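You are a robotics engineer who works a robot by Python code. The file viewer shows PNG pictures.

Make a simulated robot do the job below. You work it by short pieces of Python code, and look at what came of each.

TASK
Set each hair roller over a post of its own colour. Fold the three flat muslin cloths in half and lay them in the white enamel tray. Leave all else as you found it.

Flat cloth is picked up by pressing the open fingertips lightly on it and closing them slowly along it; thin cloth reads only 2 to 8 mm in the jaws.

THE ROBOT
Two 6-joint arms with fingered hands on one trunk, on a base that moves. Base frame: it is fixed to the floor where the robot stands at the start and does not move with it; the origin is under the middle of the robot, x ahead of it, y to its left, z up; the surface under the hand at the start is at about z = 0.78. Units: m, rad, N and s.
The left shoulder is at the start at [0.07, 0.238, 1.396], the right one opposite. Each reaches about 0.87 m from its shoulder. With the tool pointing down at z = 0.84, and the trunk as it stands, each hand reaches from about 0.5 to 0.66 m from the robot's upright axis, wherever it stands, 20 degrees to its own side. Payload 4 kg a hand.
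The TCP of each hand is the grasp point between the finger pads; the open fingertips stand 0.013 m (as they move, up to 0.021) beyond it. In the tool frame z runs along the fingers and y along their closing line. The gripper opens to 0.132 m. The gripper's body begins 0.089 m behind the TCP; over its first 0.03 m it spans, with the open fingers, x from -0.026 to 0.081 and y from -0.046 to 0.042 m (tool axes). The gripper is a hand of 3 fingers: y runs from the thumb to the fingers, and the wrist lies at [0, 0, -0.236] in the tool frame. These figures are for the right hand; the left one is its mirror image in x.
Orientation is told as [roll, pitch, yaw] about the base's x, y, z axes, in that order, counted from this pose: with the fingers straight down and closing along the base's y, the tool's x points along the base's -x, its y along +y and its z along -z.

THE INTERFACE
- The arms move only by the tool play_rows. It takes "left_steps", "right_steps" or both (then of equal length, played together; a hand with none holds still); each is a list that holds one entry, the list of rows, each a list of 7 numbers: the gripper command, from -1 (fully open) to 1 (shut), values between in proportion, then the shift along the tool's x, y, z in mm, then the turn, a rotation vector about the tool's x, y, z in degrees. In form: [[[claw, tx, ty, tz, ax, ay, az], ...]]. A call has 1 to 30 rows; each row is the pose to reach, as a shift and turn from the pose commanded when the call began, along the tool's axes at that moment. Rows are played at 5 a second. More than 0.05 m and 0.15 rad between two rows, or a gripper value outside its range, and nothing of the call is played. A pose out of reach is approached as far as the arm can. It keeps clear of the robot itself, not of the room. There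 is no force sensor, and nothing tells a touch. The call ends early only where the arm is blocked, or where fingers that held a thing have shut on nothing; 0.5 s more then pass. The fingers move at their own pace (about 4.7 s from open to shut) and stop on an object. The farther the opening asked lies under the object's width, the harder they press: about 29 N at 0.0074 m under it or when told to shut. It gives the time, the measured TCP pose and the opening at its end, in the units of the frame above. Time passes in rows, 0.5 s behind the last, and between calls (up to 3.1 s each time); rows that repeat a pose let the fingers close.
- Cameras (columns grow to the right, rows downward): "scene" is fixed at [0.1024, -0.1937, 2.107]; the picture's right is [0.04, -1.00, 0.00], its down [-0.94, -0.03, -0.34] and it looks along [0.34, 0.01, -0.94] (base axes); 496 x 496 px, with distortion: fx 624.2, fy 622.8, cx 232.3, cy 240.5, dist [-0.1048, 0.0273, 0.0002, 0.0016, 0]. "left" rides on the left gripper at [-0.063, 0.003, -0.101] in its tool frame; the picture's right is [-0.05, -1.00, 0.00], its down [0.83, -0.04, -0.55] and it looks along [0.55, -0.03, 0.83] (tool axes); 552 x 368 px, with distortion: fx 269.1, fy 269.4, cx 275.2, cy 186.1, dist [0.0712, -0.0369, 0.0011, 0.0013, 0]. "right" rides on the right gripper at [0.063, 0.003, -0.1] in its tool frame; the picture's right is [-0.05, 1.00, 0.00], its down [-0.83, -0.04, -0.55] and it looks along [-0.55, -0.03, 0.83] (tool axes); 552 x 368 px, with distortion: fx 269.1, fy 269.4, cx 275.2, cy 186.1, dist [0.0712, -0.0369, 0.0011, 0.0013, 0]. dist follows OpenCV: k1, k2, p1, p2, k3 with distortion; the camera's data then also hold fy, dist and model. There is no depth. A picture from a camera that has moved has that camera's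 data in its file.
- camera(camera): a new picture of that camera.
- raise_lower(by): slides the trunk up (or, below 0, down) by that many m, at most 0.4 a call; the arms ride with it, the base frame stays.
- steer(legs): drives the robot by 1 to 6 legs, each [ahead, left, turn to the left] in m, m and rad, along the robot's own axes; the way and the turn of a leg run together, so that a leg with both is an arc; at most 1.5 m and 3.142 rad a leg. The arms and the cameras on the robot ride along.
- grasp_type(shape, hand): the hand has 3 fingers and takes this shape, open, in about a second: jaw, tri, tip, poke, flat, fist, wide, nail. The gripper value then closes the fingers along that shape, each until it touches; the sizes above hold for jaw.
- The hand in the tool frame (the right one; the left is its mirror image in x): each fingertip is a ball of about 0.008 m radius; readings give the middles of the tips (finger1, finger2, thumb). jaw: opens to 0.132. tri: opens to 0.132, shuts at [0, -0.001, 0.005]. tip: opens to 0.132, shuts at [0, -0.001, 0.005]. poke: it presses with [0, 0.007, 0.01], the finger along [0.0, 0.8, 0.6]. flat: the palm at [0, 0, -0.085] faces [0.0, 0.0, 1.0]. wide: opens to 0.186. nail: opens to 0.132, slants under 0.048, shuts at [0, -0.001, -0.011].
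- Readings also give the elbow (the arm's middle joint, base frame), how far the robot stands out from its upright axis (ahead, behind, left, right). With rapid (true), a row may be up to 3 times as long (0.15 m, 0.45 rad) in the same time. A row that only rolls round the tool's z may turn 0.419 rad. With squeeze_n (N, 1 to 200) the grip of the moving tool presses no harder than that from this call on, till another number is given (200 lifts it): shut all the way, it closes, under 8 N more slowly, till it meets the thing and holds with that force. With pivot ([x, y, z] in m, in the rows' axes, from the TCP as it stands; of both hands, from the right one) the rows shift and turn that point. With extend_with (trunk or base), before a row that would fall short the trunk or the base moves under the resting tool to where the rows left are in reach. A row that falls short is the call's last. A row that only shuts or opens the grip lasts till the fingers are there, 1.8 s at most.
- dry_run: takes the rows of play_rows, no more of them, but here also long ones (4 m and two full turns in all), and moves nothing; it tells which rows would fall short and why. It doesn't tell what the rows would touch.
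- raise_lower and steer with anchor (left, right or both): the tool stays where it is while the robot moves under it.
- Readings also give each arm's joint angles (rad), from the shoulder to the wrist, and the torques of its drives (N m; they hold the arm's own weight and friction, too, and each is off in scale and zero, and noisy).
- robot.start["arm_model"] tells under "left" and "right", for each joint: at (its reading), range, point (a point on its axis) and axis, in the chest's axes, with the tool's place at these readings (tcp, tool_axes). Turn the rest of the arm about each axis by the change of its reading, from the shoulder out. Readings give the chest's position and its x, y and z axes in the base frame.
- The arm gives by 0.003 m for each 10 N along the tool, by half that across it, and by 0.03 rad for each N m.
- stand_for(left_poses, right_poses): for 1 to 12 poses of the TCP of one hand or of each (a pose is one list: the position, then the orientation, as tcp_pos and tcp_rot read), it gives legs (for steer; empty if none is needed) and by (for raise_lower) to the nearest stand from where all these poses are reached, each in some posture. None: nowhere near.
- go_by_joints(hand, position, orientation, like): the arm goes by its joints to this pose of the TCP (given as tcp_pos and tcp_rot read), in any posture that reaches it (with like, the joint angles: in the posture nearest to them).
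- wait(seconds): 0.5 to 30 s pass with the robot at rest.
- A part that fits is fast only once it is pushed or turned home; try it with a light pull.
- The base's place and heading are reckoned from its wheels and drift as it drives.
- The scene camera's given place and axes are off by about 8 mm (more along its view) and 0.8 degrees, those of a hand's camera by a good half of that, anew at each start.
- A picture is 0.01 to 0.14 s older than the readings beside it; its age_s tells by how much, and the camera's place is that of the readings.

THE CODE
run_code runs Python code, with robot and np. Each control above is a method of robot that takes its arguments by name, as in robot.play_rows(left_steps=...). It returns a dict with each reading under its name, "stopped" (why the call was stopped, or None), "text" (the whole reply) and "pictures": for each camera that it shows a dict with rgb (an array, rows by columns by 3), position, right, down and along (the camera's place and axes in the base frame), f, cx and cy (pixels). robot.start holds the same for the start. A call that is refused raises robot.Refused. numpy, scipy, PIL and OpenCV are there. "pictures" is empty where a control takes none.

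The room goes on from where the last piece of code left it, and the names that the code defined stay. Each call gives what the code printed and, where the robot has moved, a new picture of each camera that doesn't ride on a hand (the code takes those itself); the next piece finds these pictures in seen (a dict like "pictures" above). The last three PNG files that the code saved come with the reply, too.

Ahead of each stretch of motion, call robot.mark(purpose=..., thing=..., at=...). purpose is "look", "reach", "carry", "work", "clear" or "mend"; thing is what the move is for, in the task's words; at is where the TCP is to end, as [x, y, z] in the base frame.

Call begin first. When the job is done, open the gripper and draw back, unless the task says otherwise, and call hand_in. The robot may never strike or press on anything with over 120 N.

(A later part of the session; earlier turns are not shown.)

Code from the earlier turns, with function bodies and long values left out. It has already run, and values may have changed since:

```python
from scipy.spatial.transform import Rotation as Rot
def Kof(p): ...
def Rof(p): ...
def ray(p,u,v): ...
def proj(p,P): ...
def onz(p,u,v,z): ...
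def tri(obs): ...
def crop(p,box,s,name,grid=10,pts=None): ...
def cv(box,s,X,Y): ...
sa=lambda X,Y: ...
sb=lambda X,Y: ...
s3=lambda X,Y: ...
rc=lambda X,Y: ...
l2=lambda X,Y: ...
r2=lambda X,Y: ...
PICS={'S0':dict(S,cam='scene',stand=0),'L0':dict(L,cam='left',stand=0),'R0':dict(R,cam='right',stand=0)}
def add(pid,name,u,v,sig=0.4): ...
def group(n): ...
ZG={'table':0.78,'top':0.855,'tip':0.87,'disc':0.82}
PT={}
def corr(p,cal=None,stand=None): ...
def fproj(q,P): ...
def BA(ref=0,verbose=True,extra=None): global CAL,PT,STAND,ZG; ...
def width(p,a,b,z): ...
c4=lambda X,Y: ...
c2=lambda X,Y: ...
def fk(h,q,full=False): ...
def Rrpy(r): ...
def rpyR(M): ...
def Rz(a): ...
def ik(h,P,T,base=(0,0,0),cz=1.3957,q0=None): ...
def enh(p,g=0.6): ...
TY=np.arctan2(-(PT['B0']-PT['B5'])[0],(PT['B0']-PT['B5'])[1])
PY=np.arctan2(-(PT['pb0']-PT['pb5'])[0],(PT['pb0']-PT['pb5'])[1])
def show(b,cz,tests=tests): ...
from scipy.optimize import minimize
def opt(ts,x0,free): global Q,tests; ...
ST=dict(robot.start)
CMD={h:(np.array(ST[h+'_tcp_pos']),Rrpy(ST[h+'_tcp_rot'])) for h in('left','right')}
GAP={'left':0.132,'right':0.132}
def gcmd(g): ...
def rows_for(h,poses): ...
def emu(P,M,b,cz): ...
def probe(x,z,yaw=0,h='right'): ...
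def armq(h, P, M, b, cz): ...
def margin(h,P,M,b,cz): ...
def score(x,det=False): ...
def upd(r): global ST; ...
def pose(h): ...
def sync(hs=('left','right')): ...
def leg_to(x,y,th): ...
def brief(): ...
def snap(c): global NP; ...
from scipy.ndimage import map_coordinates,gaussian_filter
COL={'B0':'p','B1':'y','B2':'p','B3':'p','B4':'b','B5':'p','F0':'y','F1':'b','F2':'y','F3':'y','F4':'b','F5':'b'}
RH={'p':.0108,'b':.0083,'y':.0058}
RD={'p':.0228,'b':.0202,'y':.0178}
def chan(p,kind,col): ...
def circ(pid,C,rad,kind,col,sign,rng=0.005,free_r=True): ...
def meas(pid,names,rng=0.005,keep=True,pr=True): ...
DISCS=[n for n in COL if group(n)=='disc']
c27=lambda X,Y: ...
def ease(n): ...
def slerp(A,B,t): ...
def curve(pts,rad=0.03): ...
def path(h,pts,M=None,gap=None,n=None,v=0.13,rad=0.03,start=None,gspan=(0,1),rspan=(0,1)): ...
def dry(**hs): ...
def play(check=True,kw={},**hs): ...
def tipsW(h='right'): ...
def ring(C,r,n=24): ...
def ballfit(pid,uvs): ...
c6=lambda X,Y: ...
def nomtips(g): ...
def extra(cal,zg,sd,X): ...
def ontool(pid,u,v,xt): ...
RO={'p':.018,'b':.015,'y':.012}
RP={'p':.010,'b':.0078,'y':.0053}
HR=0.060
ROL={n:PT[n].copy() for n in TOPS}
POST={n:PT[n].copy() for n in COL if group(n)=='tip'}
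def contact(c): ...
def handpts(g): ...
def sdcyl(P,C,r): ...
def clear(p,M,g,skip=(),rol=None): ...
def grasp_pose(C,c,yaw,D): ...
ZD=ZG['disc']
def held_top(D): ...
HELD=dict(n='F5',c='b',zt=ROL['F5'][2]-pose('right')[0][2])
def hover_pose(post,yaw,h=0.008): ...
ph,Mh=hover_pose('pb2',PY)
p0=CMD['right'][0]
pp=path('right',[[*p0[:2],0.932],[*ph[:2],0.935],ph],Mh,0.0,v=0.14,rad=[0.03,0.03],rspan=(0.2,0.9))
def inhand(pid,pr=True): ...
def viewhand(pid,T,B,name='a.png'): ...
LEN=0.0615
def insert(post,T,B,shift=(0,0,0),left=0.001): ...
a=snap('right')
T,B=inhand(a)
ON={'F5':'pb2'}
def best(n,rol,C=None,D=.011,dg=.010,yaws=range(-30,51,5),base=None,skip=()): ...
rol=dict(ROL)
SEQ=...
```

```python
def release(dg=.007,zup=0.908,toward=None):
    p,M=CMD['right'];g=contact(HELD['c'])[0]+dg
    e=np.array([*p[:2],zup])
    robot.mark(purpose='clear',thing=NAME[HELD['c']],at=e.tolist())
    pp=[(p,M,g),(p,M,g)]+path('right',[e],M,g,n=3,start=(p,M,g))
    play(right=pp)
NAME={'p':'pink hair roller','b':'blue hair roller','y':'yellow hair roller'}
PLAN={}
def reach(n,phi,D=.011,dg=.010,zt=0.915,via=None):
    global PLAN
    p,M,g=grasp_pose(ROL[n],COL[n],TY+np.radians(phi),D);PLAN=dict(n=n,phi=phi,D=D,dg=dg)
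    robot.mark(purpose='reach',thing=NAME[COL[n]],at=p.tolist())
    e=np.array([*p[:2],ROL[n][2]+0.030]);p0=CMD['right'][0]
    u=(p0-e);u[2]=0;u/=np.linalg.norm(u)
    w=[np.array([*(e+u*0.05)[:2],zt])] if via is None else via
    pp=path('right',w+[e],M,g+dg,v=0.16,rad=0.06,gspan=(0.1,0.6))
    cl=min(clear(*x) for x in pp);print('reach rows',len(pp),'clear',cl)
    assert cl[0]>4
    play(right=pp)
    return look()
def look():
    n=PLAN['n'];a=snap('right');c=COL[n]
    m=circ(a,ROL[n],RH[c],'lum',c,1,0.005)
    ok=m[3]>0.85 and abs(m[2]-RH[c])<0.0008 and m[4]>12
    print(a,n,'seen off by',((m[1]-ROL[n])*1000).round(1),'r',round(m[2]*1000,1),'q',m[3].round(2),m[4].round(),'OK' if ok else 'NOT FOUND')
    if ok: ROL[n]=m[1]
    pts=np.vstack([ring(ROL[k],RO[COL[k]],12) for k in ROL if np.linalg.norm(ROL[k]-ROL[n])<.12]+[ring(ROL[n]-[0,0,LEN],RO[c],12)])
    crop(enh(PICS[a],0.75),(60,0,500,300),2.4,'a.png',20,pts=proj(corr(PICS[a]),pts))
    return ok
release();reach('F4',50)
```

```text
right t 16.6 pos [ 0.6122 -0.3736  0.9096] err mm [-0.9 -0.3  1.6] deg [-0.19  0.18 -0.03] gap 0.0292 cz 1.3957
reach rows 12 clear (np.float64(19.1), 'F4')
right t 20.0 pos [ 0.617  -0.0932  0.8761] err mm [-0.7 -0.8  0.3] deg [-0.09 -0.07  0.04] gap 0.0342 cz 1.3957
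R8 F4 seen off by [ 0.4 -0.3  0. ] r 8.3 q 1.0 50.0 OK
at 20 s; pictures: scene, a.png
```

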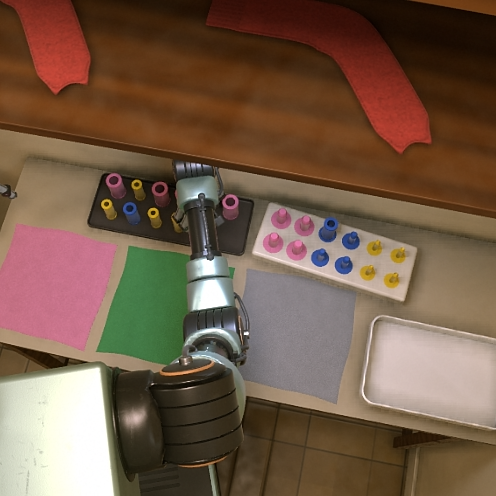

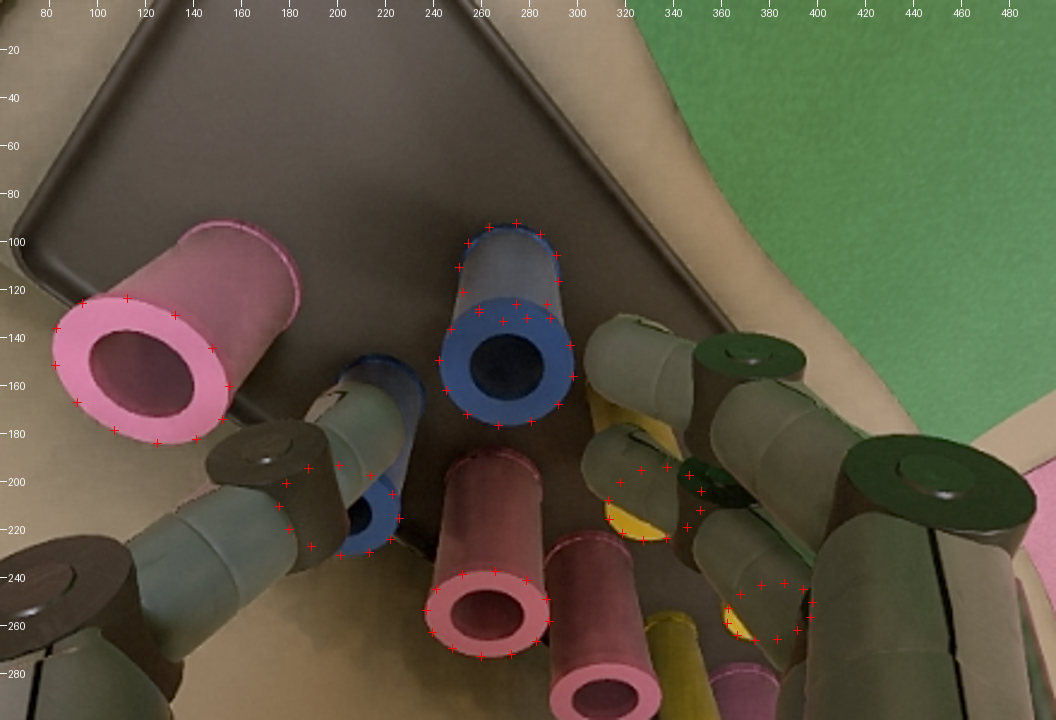

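```python
CMD['right']=(CMD['right'][0]+[-.0007,-.0007,.0004],CMD['right'][1])
def grasp():
    global HELD
    n=PLAN['n'];c=COL[n]
    p,M,g=grasp_pose(ROL[n],c,TY+np.radians(PLAN['phi']),PLAN['D']);go=g+PLAN['dg']
    print('grasp clear',clear(p,M,go,[n]))
    robot.mark(purpose='reach',thing=NAME[c],at=p.tolist())
    pp=[(p+[0,0,z],M,go) for z in(.028,.016,.006,.001,0)]+[(p,M,0.0),(p,M,0.0)]
    r=play(right=pp,kw=dict(squeeze_n=8))
    HELD=dict(n=n,c=c,zt=ROL[n][2]-pose('right')[0][2])
    assert abs(r['right_finger_gap']-(g-.003))<.0035,'gap off'
    del ROL[n]
def heldclear(pp):
    o=[]
    for p,M,g in pp:
        C=p+M[:,1]*contact(HELD['c'])[1];zb=p[2]+HELD['zt']-LEN
        for n,T,r in [(n,T,RO[COL[n]]) for n,T in ROL.items()]+[(n,T,RP[COL[n]]) for n,T in POST.items()]:
            dr=np.linalg.norm(C[:2]-T[:2])-r-RO[HELD['c']];dz=zb-T[2]
            o.append((round(1000*(np.hypot(dr,dz) if dr>0 and dz>0 else max(dr,dz)),1),n))
    return min(o)
def dense(pp,h='right'):
    pp=[(*CMD[h],GAP[h])]+pp
    return [(a[0]+(b[0]-a[0])*t,slerp(a[1],b[1],t),a[2]+(b[2]-a[2])*t) for a,b in zip(pp,pp[1:]) for t in(.25,.5,.75,1)]
def carry(post,phi,z1=0.92,z2=0.945,via=None,h=0.009):
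    M=Rrpy([0,0,PY+np.radians(phi)]);off=contact(HELD['c'])[1]
    ph=POST[post]-M[:,1]*off+[0,0,h+LEN-HELD['zt']];HELD['post']=post
    robot.mark(purpose='carry',thing=NAME[HELD['c']],at=(ph-[0,0,0.054]).tolist())
    p0=CMD['right'][0]
    w=via(p0,ph) if via else [[*p0[:2],z1],[*(0.5*(p0+ph))[:2],z2],[*ph[:2],z2]]
    pp=path('right',w+[ph],M,0.0,v=0.15,rad=[0.035]+[0.06]*(len(w)-2)+[0.025],rspan=(0.2,0.9))
    cl=heldclear(dense(pp));print('carry rows',len(pp),'held clear',cl);assert cl[0]>5
    play(right=pp)
    return check()
def inhand(pid,pr=True):
    q=corr(PICS[pid],stand={});p,M=PICS[pid]['tcp'];c=HELD['c'];off=contact(c)[1]
    T=circ(pid,p+M[:,1]*off+[0,0,HELD['zt']],RH[c],'lum',c,1,0.003)
    I=[gaussian_filter(q['rgb'][...,k].astype(float),0.6) for k in range(3)]
    a0=np.arctan2(*(q['position']-p)[[1,0]]);an=a0+np.linspace(-1.4,1.4,31);U=np.c_[np.cos(an),np.sin(an),0*an]
    B0=T[1]-[0,0,LEN]
    def sc(x):
        C=B0+[x[0],x[1],0];A=fproj(q,C+U*(RO[c]+.0006));B=fproj(q,C+U*(RO[c]-.0006))
        d=sum(map_coordinates(J,[A[:,1],A[:,0]],order=1)-map_coordinates(J,[B[:,1],B[:,0]],order=1) for J in I)
        return -np.mean(np.sign(d)*np.sqrt(np.abs(d)))
    gr=np.arange(-.005,.0051,.0005);x=min(([i,j] for i in gr for j in gr),key=sc)
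    s=minimize(sc,x,method='Nelder-Mead',options=dict(initial_simplex=np.vstack([x,np.array(x)+np.eye(2)*.0004]),xatol=2e-5))
    B=B0+[*s.x,0]
    if pr: print(pid,'in hand: top',(M.T@(T[1]-p)*1000).round(1),'r',round(T[2]*1000,2),'q',T[3].round(2),'bottom',(M.T@(B-p)*1000).round(1),'score',round(-s.fun,1))
    HELD['q']=T[3];HELD['r']=T[2]
    return T[1],B
def check():
    a=snap('right');post=HELD['post'];ds=[]
    for n in DISCS:
        if np.linalg.norm(PT[n][:2]-POST[post][:2])>.125 or 'p'+n[1:] in ON.values(): continue
        uv=fproj(corr(PICS[a]),PT[n])[0]
        if not(20<uv[0]<530 and 10<uv[1]<350): continue
        m=circ(a,PT[n],RD[COL[n]]+.0003,'col',COL[n],-1,0.003,free_r=False)
        if m[3]>0.55 and m[4]>15: ds.append(m[1]-PT[n])
    ds=np.array(ds);print('disc offsets mm',(ds[:,:2]*1000).round(1).tolist())
    sh=np.median(ds,0);T,B=inhand(a);HELD.update(T=T,B=B,sh=sh,Tt=PICS[a]['tcp'][1].T@(T-PICS[a]['tcp'][0]))
    print('top-post',((T-POST[post]-sh)*1000).round(1),'bottom-post',((B-POST[post]-sh)*1000).round(1));viewhand(a,T,B,'b.png')
    return len(ds)>=2 and np.abs(ds-sh).max()<0.0015 and np.linalg.norm((T-B)[:2])<0.0025 and HELD['q']>0.9
grasp();print(carry('pb3',52))
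```

```text
grasp clear (np.float64(8.6), 'F3')
right t 22.6 pos [ 0.618  -0.0924  0.8397] err mm [-0.   0.3  0.4] deg [-0.09 -0.07  0.04] gap 0.0214 cz 1.3957
carry rows 14 held clear (np.float64(9.0), 'pb3')
right t 26.2 pos [ 0.5998 -0.4255  0.9254] err mm [-0.4  0.3  0.4] deg [-0.26  0.17 -0.12] gap 0.0203 cz 1.3957
disc offsets mm [[-0.9, -0.1], [-0.8, -0.4], [-1.0, -0.4], [-0.7, -0.5], [-1.1, -0.3]]
R9 in hand: top [ 0.6  0.8 -6.1] r 8.36 q 1.0 bottom [-1.7  0.3 55.4] score 10.5
top-post [ 0.5 -0.5 70.9] bottom-post [2.5 0.1 9.4]
True
at 26 s; pictures: scene, b.png
```

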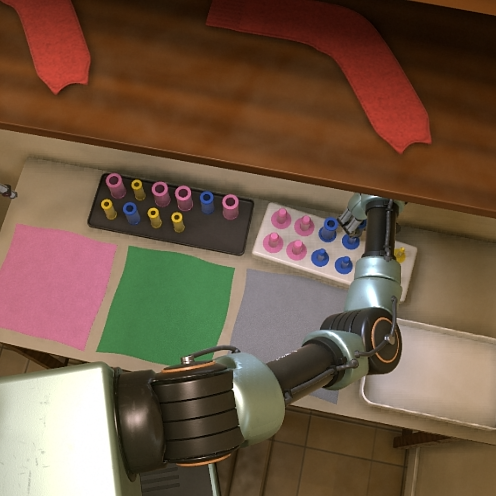

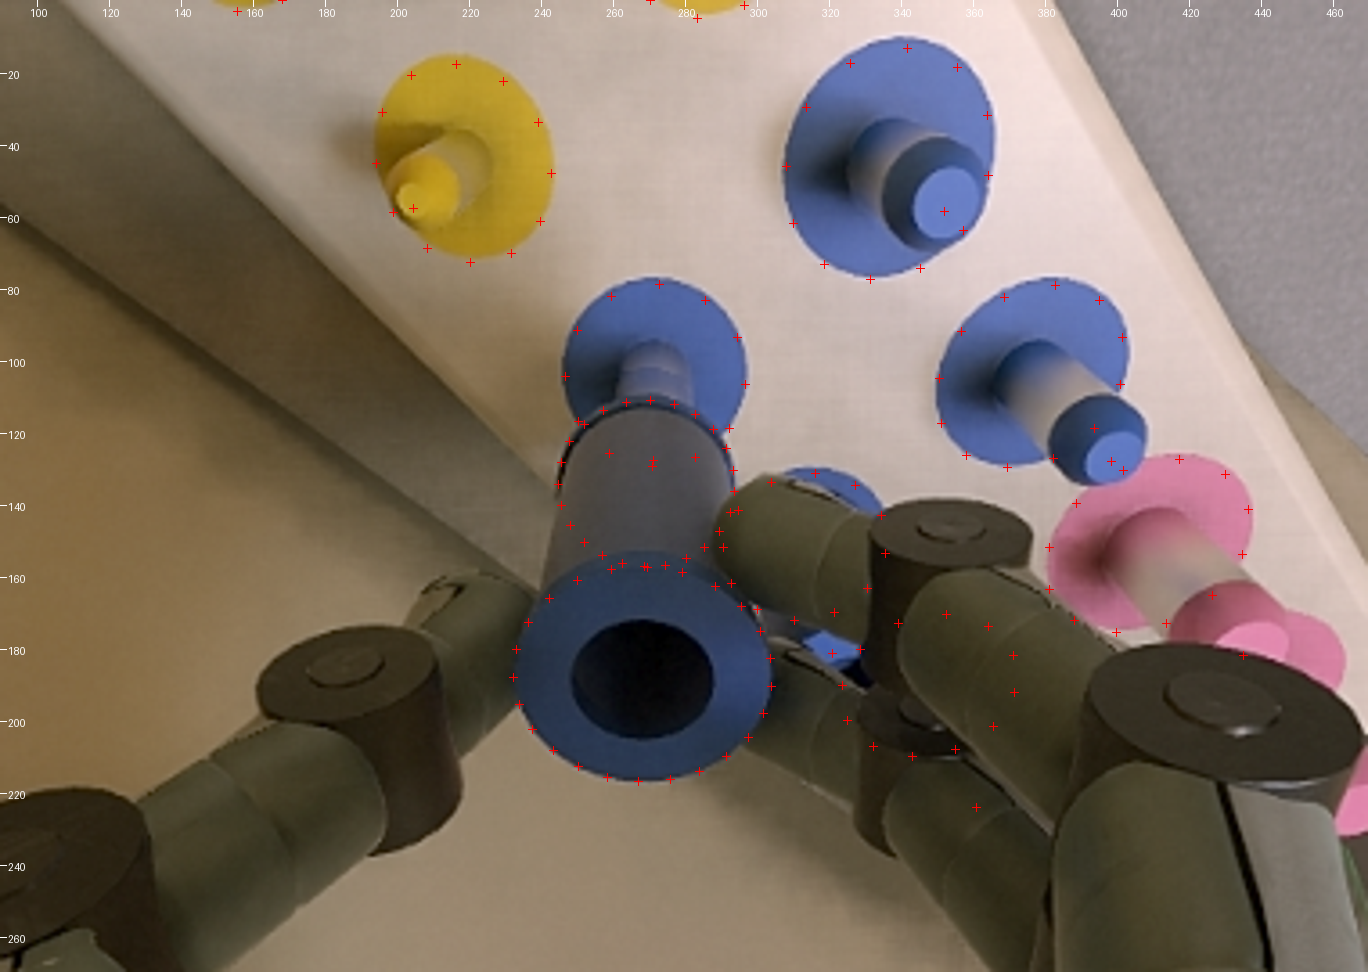

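```python
def put(left=0.001):
    post=HELD['post'];T,B,sh=HELD['T'],HELD['B'],HELD['sh'];p,M=CMD['right']
    ax=(T-B)/np.linalg.norm(T-B);rv=np.cross(ax,[0,0,1.])*0.8;Rr=Rot.from_rotvec(rv).as_matrix()
    p1=B+Rr@(p-B);T1=B+Rr@(T-B);M1=Rr@M
    d=POST[post]+sh-(0.7*B+0.3*T1);d[2]=0
    dz=(ZD+LEN+left)-T1[2]
    print('put: tilt deg',np.degrees(rv).round(1),'corr',(d*1000).round(1),'dz',round(dz*1000,1))
    robot.mark(purpose='carry',thing=NAME[HELD['c']],at=(p1+d+[0,0,dz]).tolist())
    prof=[z for z in[0.003,0.008,0.015,0.025,0.036,0.046] if z<-dz-0.003]+[-dz]
    pp=[(p1+d+[0,0,-z],M1,0.0) for z in prof]
    print('finger clear at release',clear(pp[-1][0],M1,contact(HELD['c'])[0]+.006,[post]))
    r=play(right=pp)
    a=snap('right');T2,B2=inhand(a,False);Tt=PICS[a]['tcp'][1].T@(T2-PICS[a]['tcp'][0])
    e=(T2-POST[post]-sh)[:2];print(a,'slip',((Tt-HELD['Tt'])*1000).round(1),'r',round(HELD['r']*1000,2),'top-post',(e*1000).round(1))
    viewhand(a,T2,T2-[0,0,LEN],'b.png')
    ok=np.linalg.norm(Tt-HELD['Tt'])<0.002 and np.linalg.norm(e)<0.002 and HELD['q']>0.8 and abs(HELD['r']-RH[HELD['c']])<0.0005
    if ok: ROL[HELD['n']]=np.r_[POST[post][:2],ZD+LEN];ON[HELD['n']]=post
    return ok
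assert put()
release(.006);reach('F3',48)
```

```text
put: tilt deg [-0.5  1.5  0. ] corr [-2.4 -0.1  0. ] dz -54.5
finger clear at release (np.float64(7.6), 'F5')
right t 28.1 pos [ 0.5994 -0.4248  0.8709] err mm [0.1 0.6 0.4] deg [ 0.14 -0.03 -0.02] gap 0.0202 cz 1.3957
R10 slip [-0.1  0.1 -0. ] r 8.3 top-post [0.2 0.4]
right t 30.3 pos [ 0.5987 -0.4255  0.9087] err mm [-0.6 -0.1  0.7] deg [ 0.14 -0.03 -0.13] gap 0.029 cz 1.3957
reach rows 13 clear (np.float64(17.9), 'wall')
right t 34.0 pos [ 0.6265 -0.0398  0.8768] err mm [ 0.5 -0.3  1. ] deg [-0.18  0.22 -0.2 ] gap 0.0274 cz 1.3957
R11 F3 seen off by [ 0.2 -0.3  0. ] r 5.8 q 1.0 99.0 OK
at 34 s; pictures: scene, b.png, a.png
```

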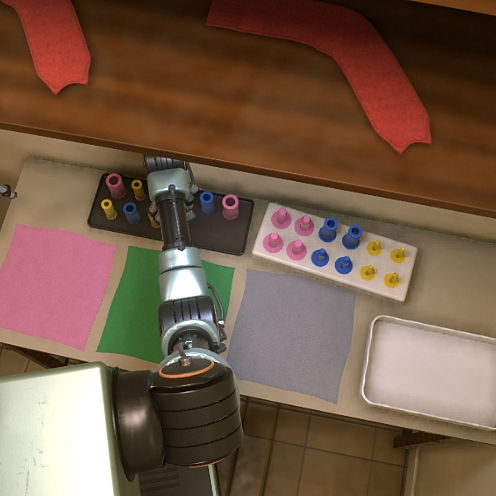

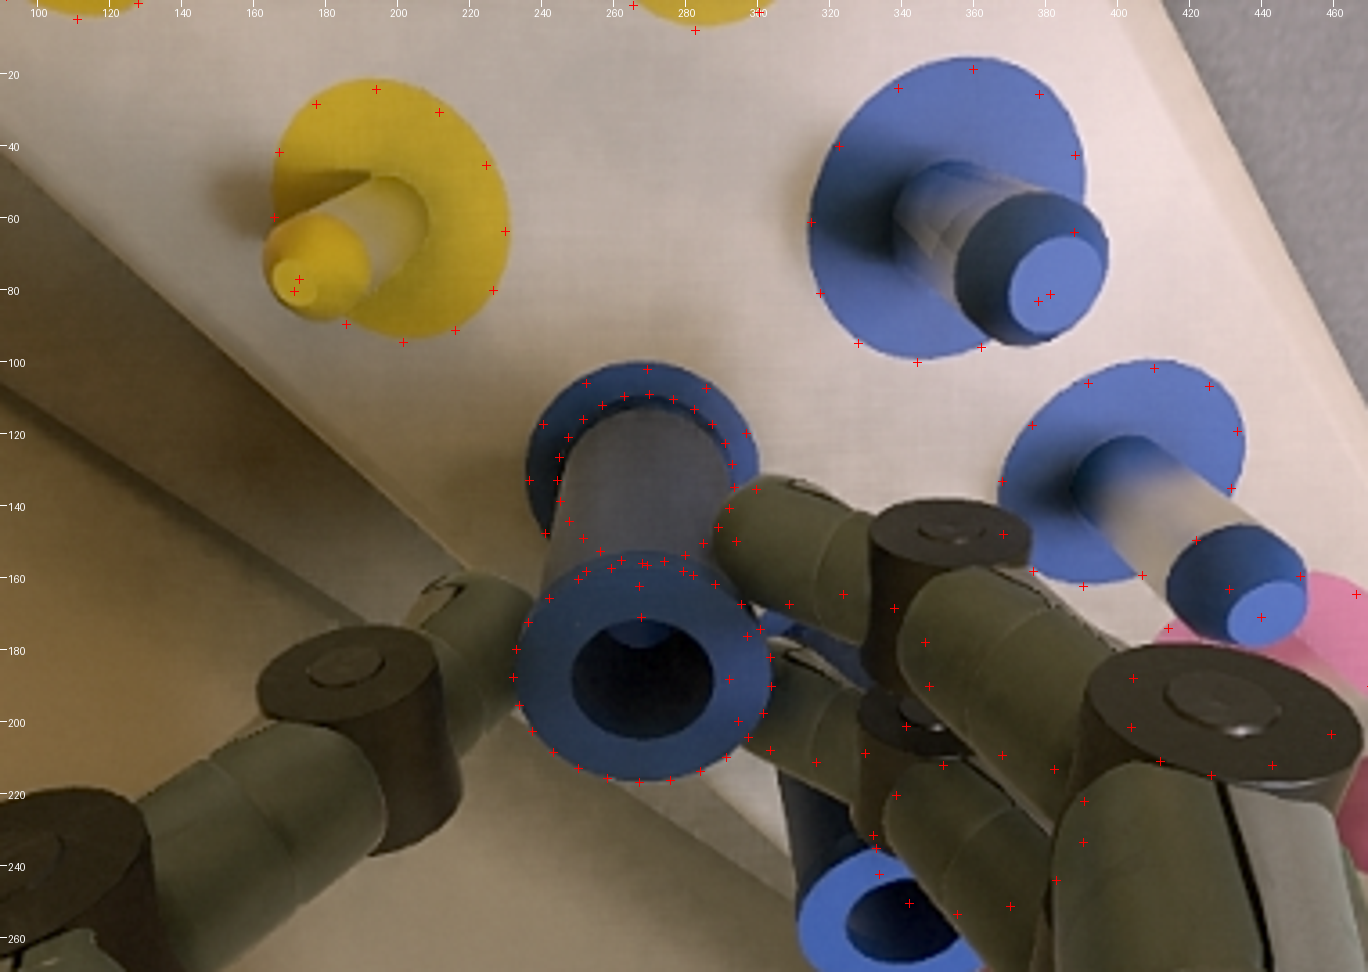

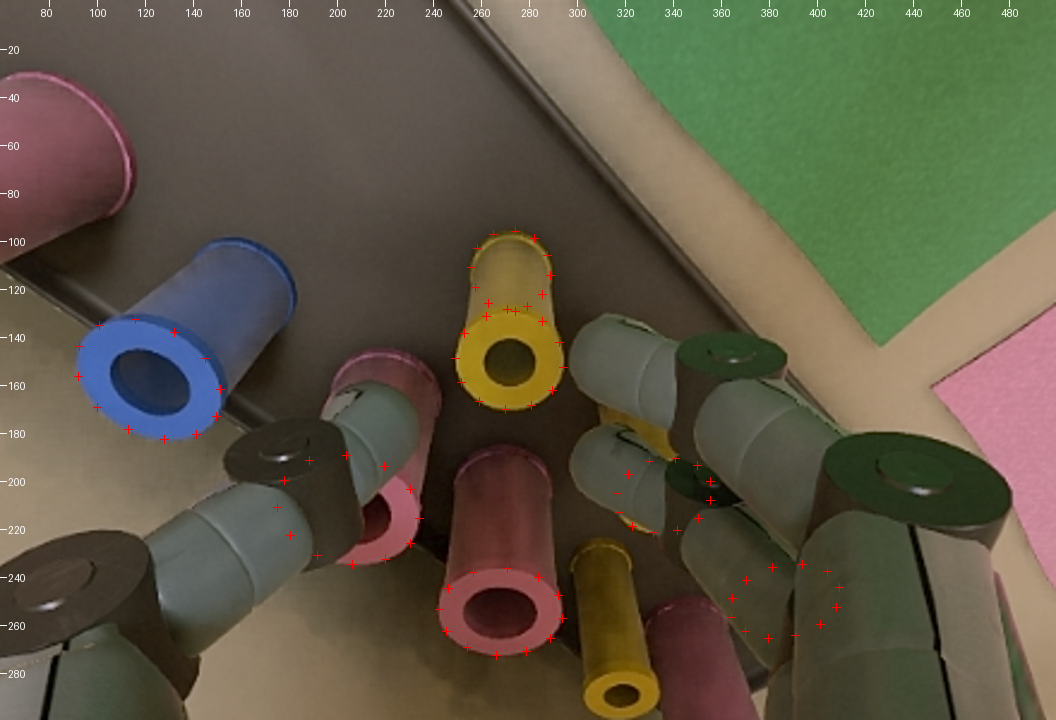

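```python
grasp();print(carry('pb5',40))
```

```text
grasp clear (np.float64(8.3), 'F2')
right t 36.5 pos [ 0.6264 -0.04    0.8398] err mm [ 0.1 -0.2  0.5] deg [-0.18  0.22 -0.2 ] gap 0.0157 cz 1.3957
carry rows 20 held clear (np.float64(9.0), 'pb5')
right t 41.5 pos [ 0.5713 -0.5306  0.9246] err mm [-0.1  0.  -0.4] deg [-0.27  0.19  0.07] gap 0.0157 cz 1.3957
disc offsets mm [[-1.6, -0.4], [-1.4, -0.1], [-1.5, -0.2], [-1.8, 0.0]]
R12 in hand: top [-0.1  1.3 -6. ] r 5.84 q 1.0 bottom [-1.2  0.7 55.5] score 10.6
top-post [ 1.9 -0.6 70.1] bottom-post [ 2.9 -0.9  8.6]
True
at 42 s; pictures: scene, b.png
```

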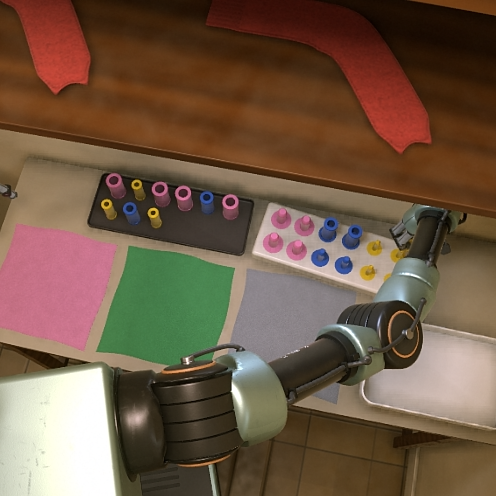

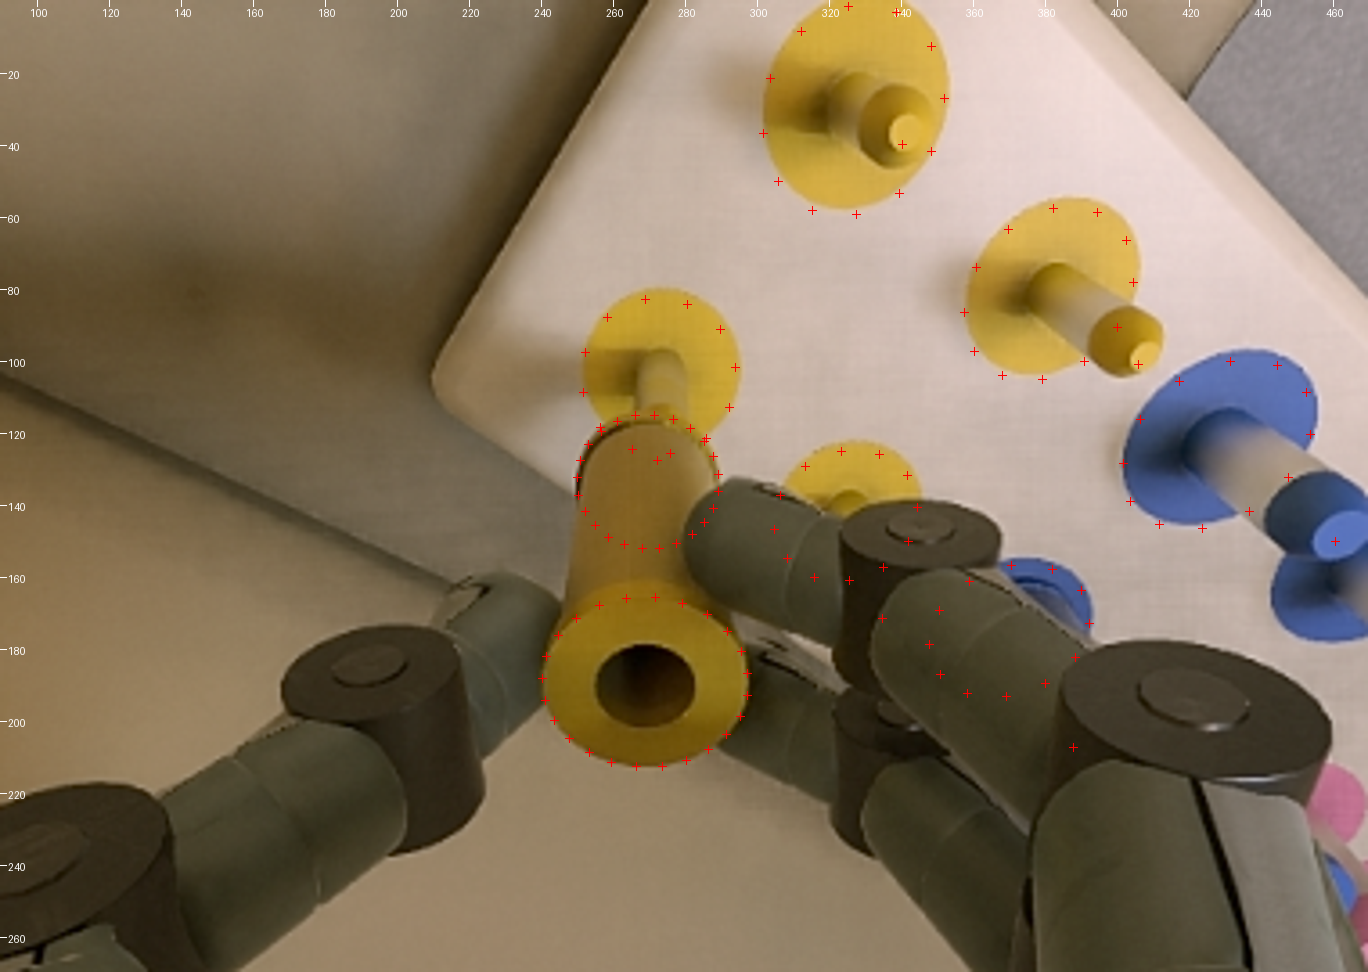

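```python
assert put()
release(.008)
assert reach('F2',52)
grasp();print(carry('pf5',40,z1=0.915,z2=0.936))
```

```text
put: tilt deg [ 0.3  0.7 -0. ] corr [-2.8  0.9  0. ] dz -53.7
finger clear at release (np.float64(19.2), 'pb4')
right t 43.4 pos [ 0.569  -0.5296  0.8714] err mm [-0.3  0.4  0. ] deg [0.01 0.03 0.07] gap 0.0157 cz 1.3957
R13 slip [-0.1 -0.1 -0. ] r 5.82 top-post [-0.2  0.3]
right t 45.5 pos [ 0.5694 -0.5299  0.909 ] err mm [0.1 0.1 1. ] deg [-0.04  0.01 -0.04] gap 0.0243 cz 1.3957
reach rows 18 clear (np.float64(19.0), 'F2')
right t 50.2 pos [0.6342 0.0139 0.8756] err mm [-0.1 -0.1 -0.2] deg [ 0.25  0.07 -0.01] gap 0.0259 cz 1.3957
R14 F2 seen off by [ 0.3 -0.5  0. ] r 5.8 q 1.0 92.0 OK
grasp clear (np.float64(7.3), 'F1')
right t 52.7 pos [0.6349 0.0133 0.8398] err mm [ 0.3 -0.2  0.5] deg [ 0.25  0.07 -0.01] gap 0.0133 cz 1.3957
carry rows 21 held clear (np.float64(9.0), 'pf5')
right t 58.1 pos [ 0.5134 -0.5142  0.9254] err mm [-0.1 -0.2  0.3] deg [-0.22  0.22  0.19] gap 0.0151 cz 1.3957
disc offsets mm [[-1.2, 0.1]]
R15 in hand: top [-0.4  0.9 -6. ] r 5.86 q 0.83 bottom [-1.1  0.8 55.5] score 11.8
top-post [ 1.9 -1.2 70.8] bottom-post [ 2.4 -1.3  9.3]
False
at 58 s; pictures: scene, a.png, b.png
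```

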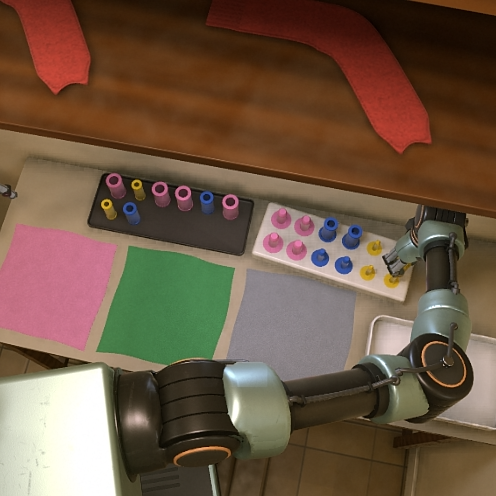

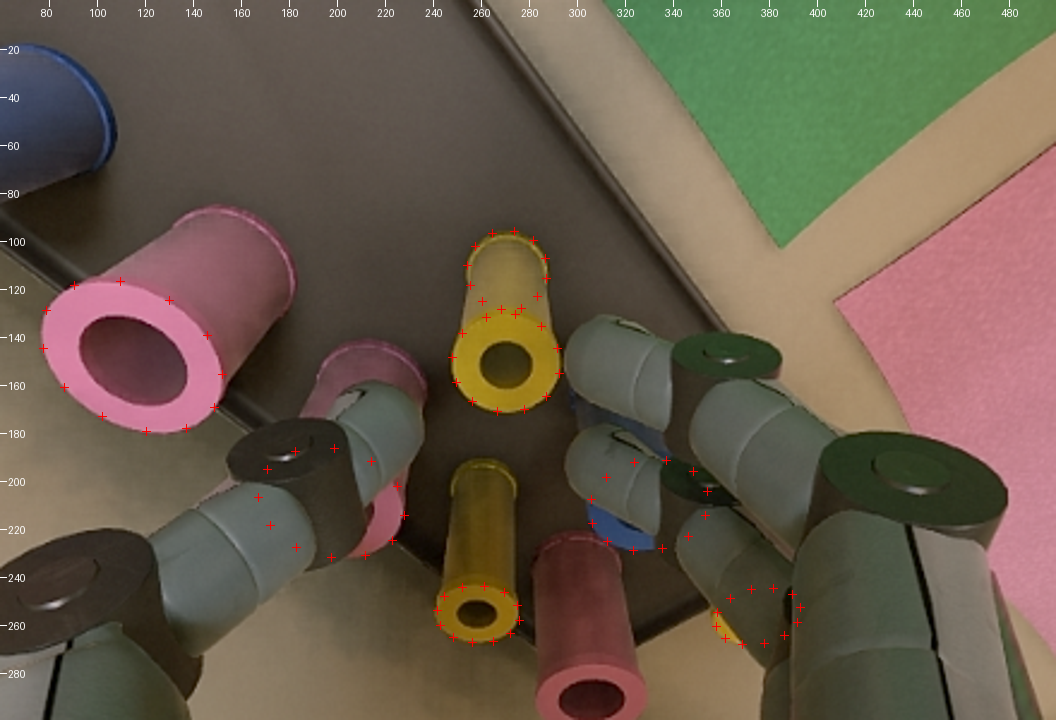

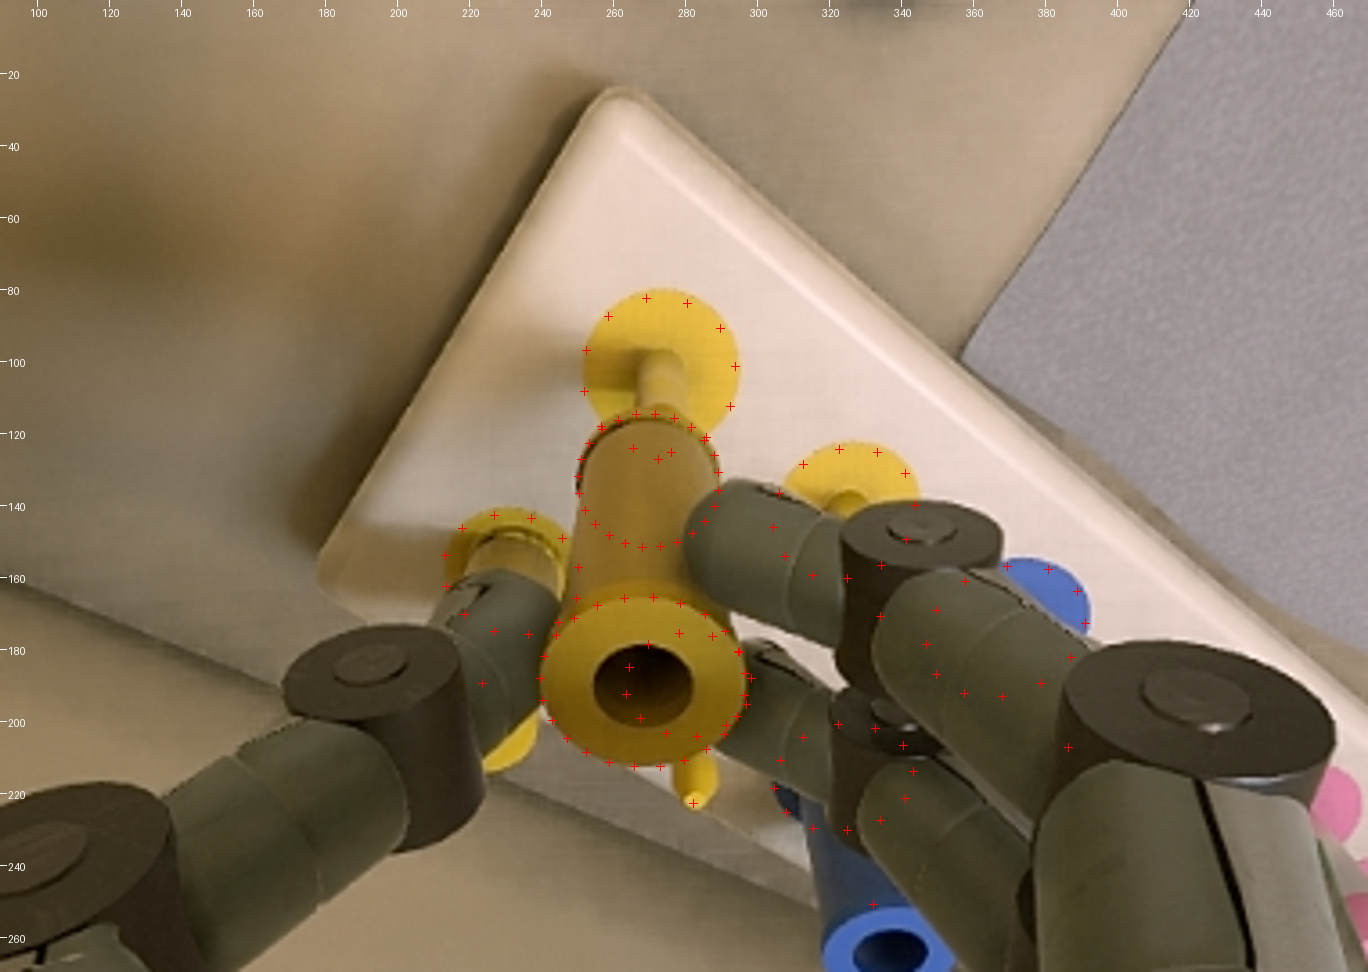

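```python
HELD['sh']=np.array([-.0014,0,0])
ok=put();print(ok,HELD['q'])
assert ok
release(.008)
```

```text
put: tilt deg [ 0.1  0.4 -0. ] corr [-2.6  1.2  0. ] dz -54.4
finger clear at release (np.float64(18.2), 'pf4')
right t 60.0 pos [ 0.5113 -0.5126  0.8709] err mm [0.  0.2 0.2] deg [-0.02  0.09  0.19] gap 0.0151 cz 1.3957
R16 slip [ 0.2  0.  -0. ] r 5.85 top-post [-0.1  0.4]
True 0.9166666666666666
right t 62.0 pos [ 0.5112 -0.5132  0.9089] err mm [-0.1 -0.4  0.9] deg [-0.23  0.    0.19] gap 0.0243 cz 1.3957
at 62 s; pictures: scene, b.png
```

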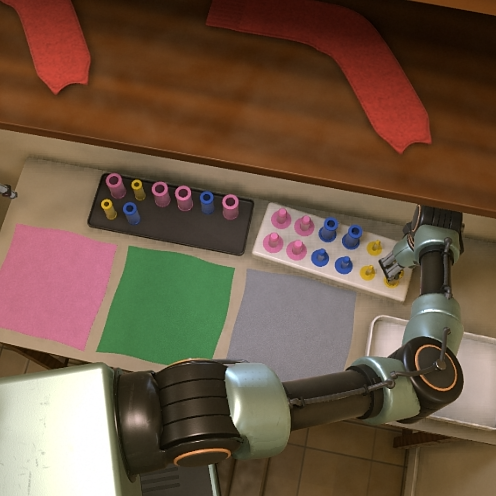

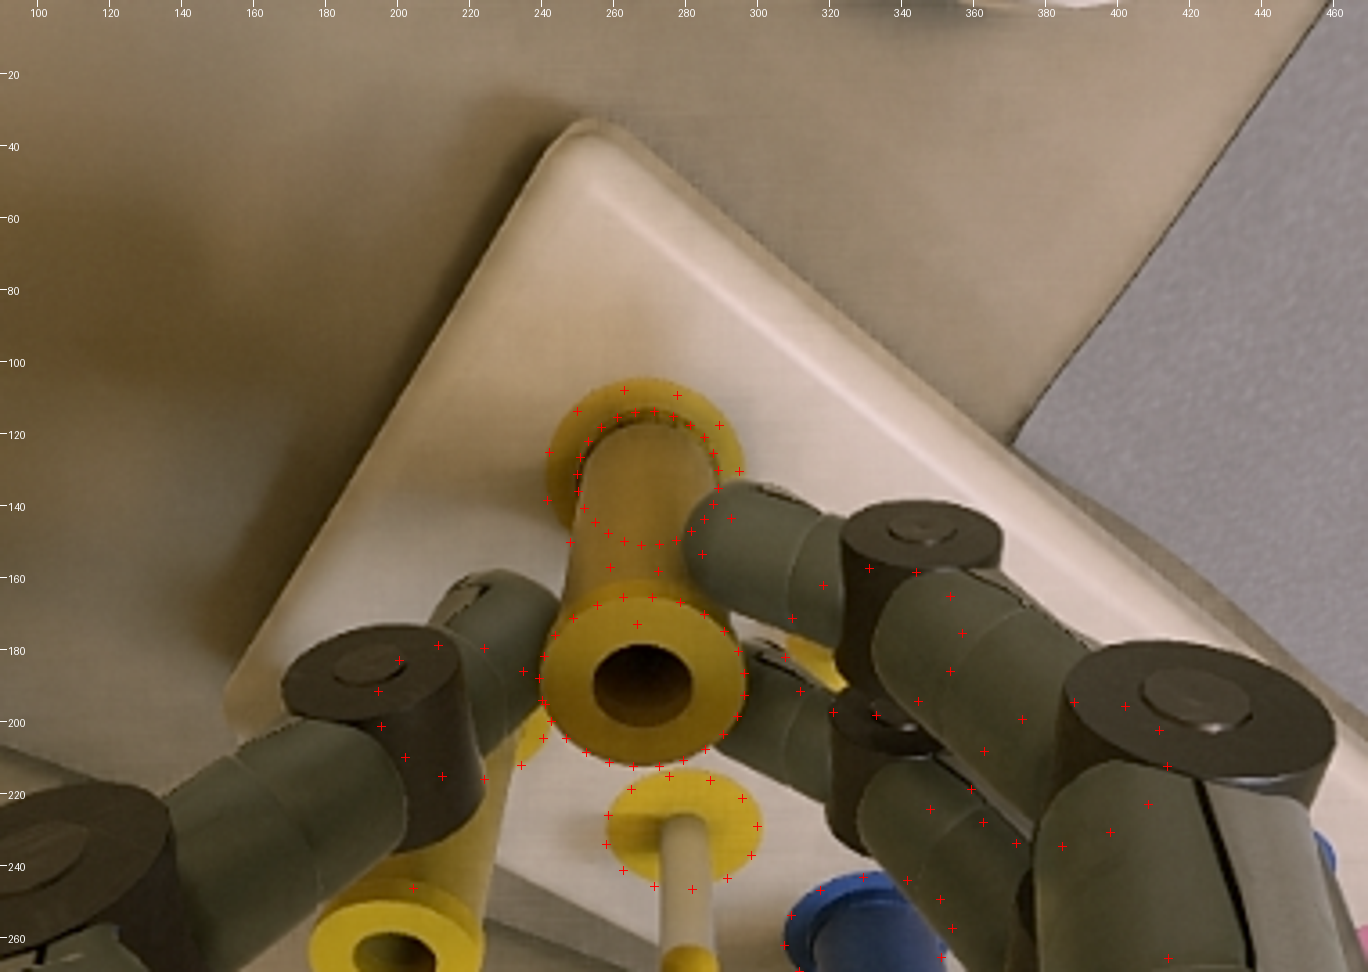

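```python
def emu(P,M,b,cz=None,g=0.03):
    c=ST['robot x, y, heading'];Z=Rz(c[2]-b[2]);p=Z@(np.array(P)-[b[0],b[1],0])+[c[0],c[1],0]
    if cz: p[2]+=ST['chest position'][2]-cz
    return p,Z@M,g
def teststand(b,cz=None):
    out=[]
    for n,z,phi in [('F0',.839,30),('F0',.876,30),('F0',.90,30),('B0',.841,25),('B0',.90,25),('B1',.841,25),('F1',.92,52),('pb4',.870,45),('pb4',.945,45),('pf4',.870,45),('pf4',.926,45),('pf4',.936,45),('F3',.945,40)]:
        M=Rrpy([0,0,TY+np.radians(phi)])
        mid=emu([0.6,-0.2,0.9],M,b,cz)
        r=robot.dry_run(right_steps=[rows_for('right',[mid,emu([*PT[n][:2],z],M,b,cz)])]);t=r['text'].split('\n')[0]
        if 'fall short' in t: out.append((n,z,t[35:120]))
    print(b,cz,out)
for b in [(0.066,0.147,0.235),(0.066,0.14,0.235),(0.066,0.155,0.235),(0.073,0.147,0.235),(0.059,0.147,0.235),(0.066,0.147,0.225),(0.066,0.147,0.245)]: teststand(b)
```

```text
(0.066, 0.147, 0.235) None []
(0.066, 0.14, 0.235) None []
(0.066, 0.155, 0.235) None []
(0.073, 0.147, 0.235) None []
(0.059, 0.147, 0.235) None []
(0.066, 0.147, 0.225) None []
(0.066, 0.147, 0.245) None []
at 62 s; pictures: scene
```

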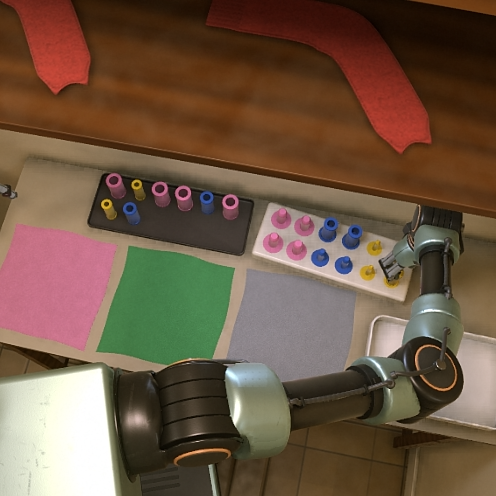

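```python
robot.mark(purpose='reach',thing='blue hair roller',at=(ROL['F1']-[0,0,.007]).tolist())
r=robot.steer(legs=[leg_to(0.066,0.147,0.235)]);upd(r);sync();NST=2;brief()
a=snap('right');l=snap('left');print(a,l)
ds={}
for n in ['df4','df3','db4','df2','df5']:
    m=circ(a,PT[n],RD[COL[n]]+.0003,'col',COL[n],-1,0.008,free_r=False);print(n,((m[1]-PT[n])*1000).round(1),m[3:])
crop(PICS[l],(0,0,552,368),2,'b.png',20)
reach('F1',52)
```

```text
left [0.6098 0.4379 0.9955] [ 0.   0.1 13.4] gap 0.1319 q [0.639, -0.175, 0.0, 1.255, -0.148, -1.897, 1.628]
right [ 0.5504 -0.4306  0.909 ] [ 0.1  0.4 24.3] gap 0.0243 q [-0.197, 1.152, 0.0, 1.157, 1.258, -1.229, -2.162]
t 63.7 base [0.0667, 0.1423, 0.232] chest [0.0737, 0.1459, 1.3957] stopped None
R17 L18
df4 [-1.9 -1.2  0. ] (np.float64(1.0), np.float64(106.06841585276305))
df3 [-2.  -1.7  0. ] (np.float64(0.9583333333333334), np.float64(103.49246715188694))
db4 [-2.3 -1.4  0. ] (np.float64(0.8958333333333334), np.float64(89.20601139757196))
df2 [-1.7 -1.8  0. ] (np.float64(0.375), np.float64(4.878101030758952))
df5 [-1.9 -1.2  0. ] (np.float64(0.4166666666666667), np.float64(3.8336059361028916))
reach rows 17 clear (np.float64(19.1), 'F1')
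right t 68.1 pos [0.6414 0.0664 0.8746] err mm [-0.8 -1.2 -1.1] deg [ 0.2  -0.05 -0.07] gap 0.032 cz 1.3957
R19 F1 seen off by [ 0.5 -0.7  0. ] r 8.3 q 1.0 69.0 OK
at 68 s; pictures: scene, b.png, a.png
```

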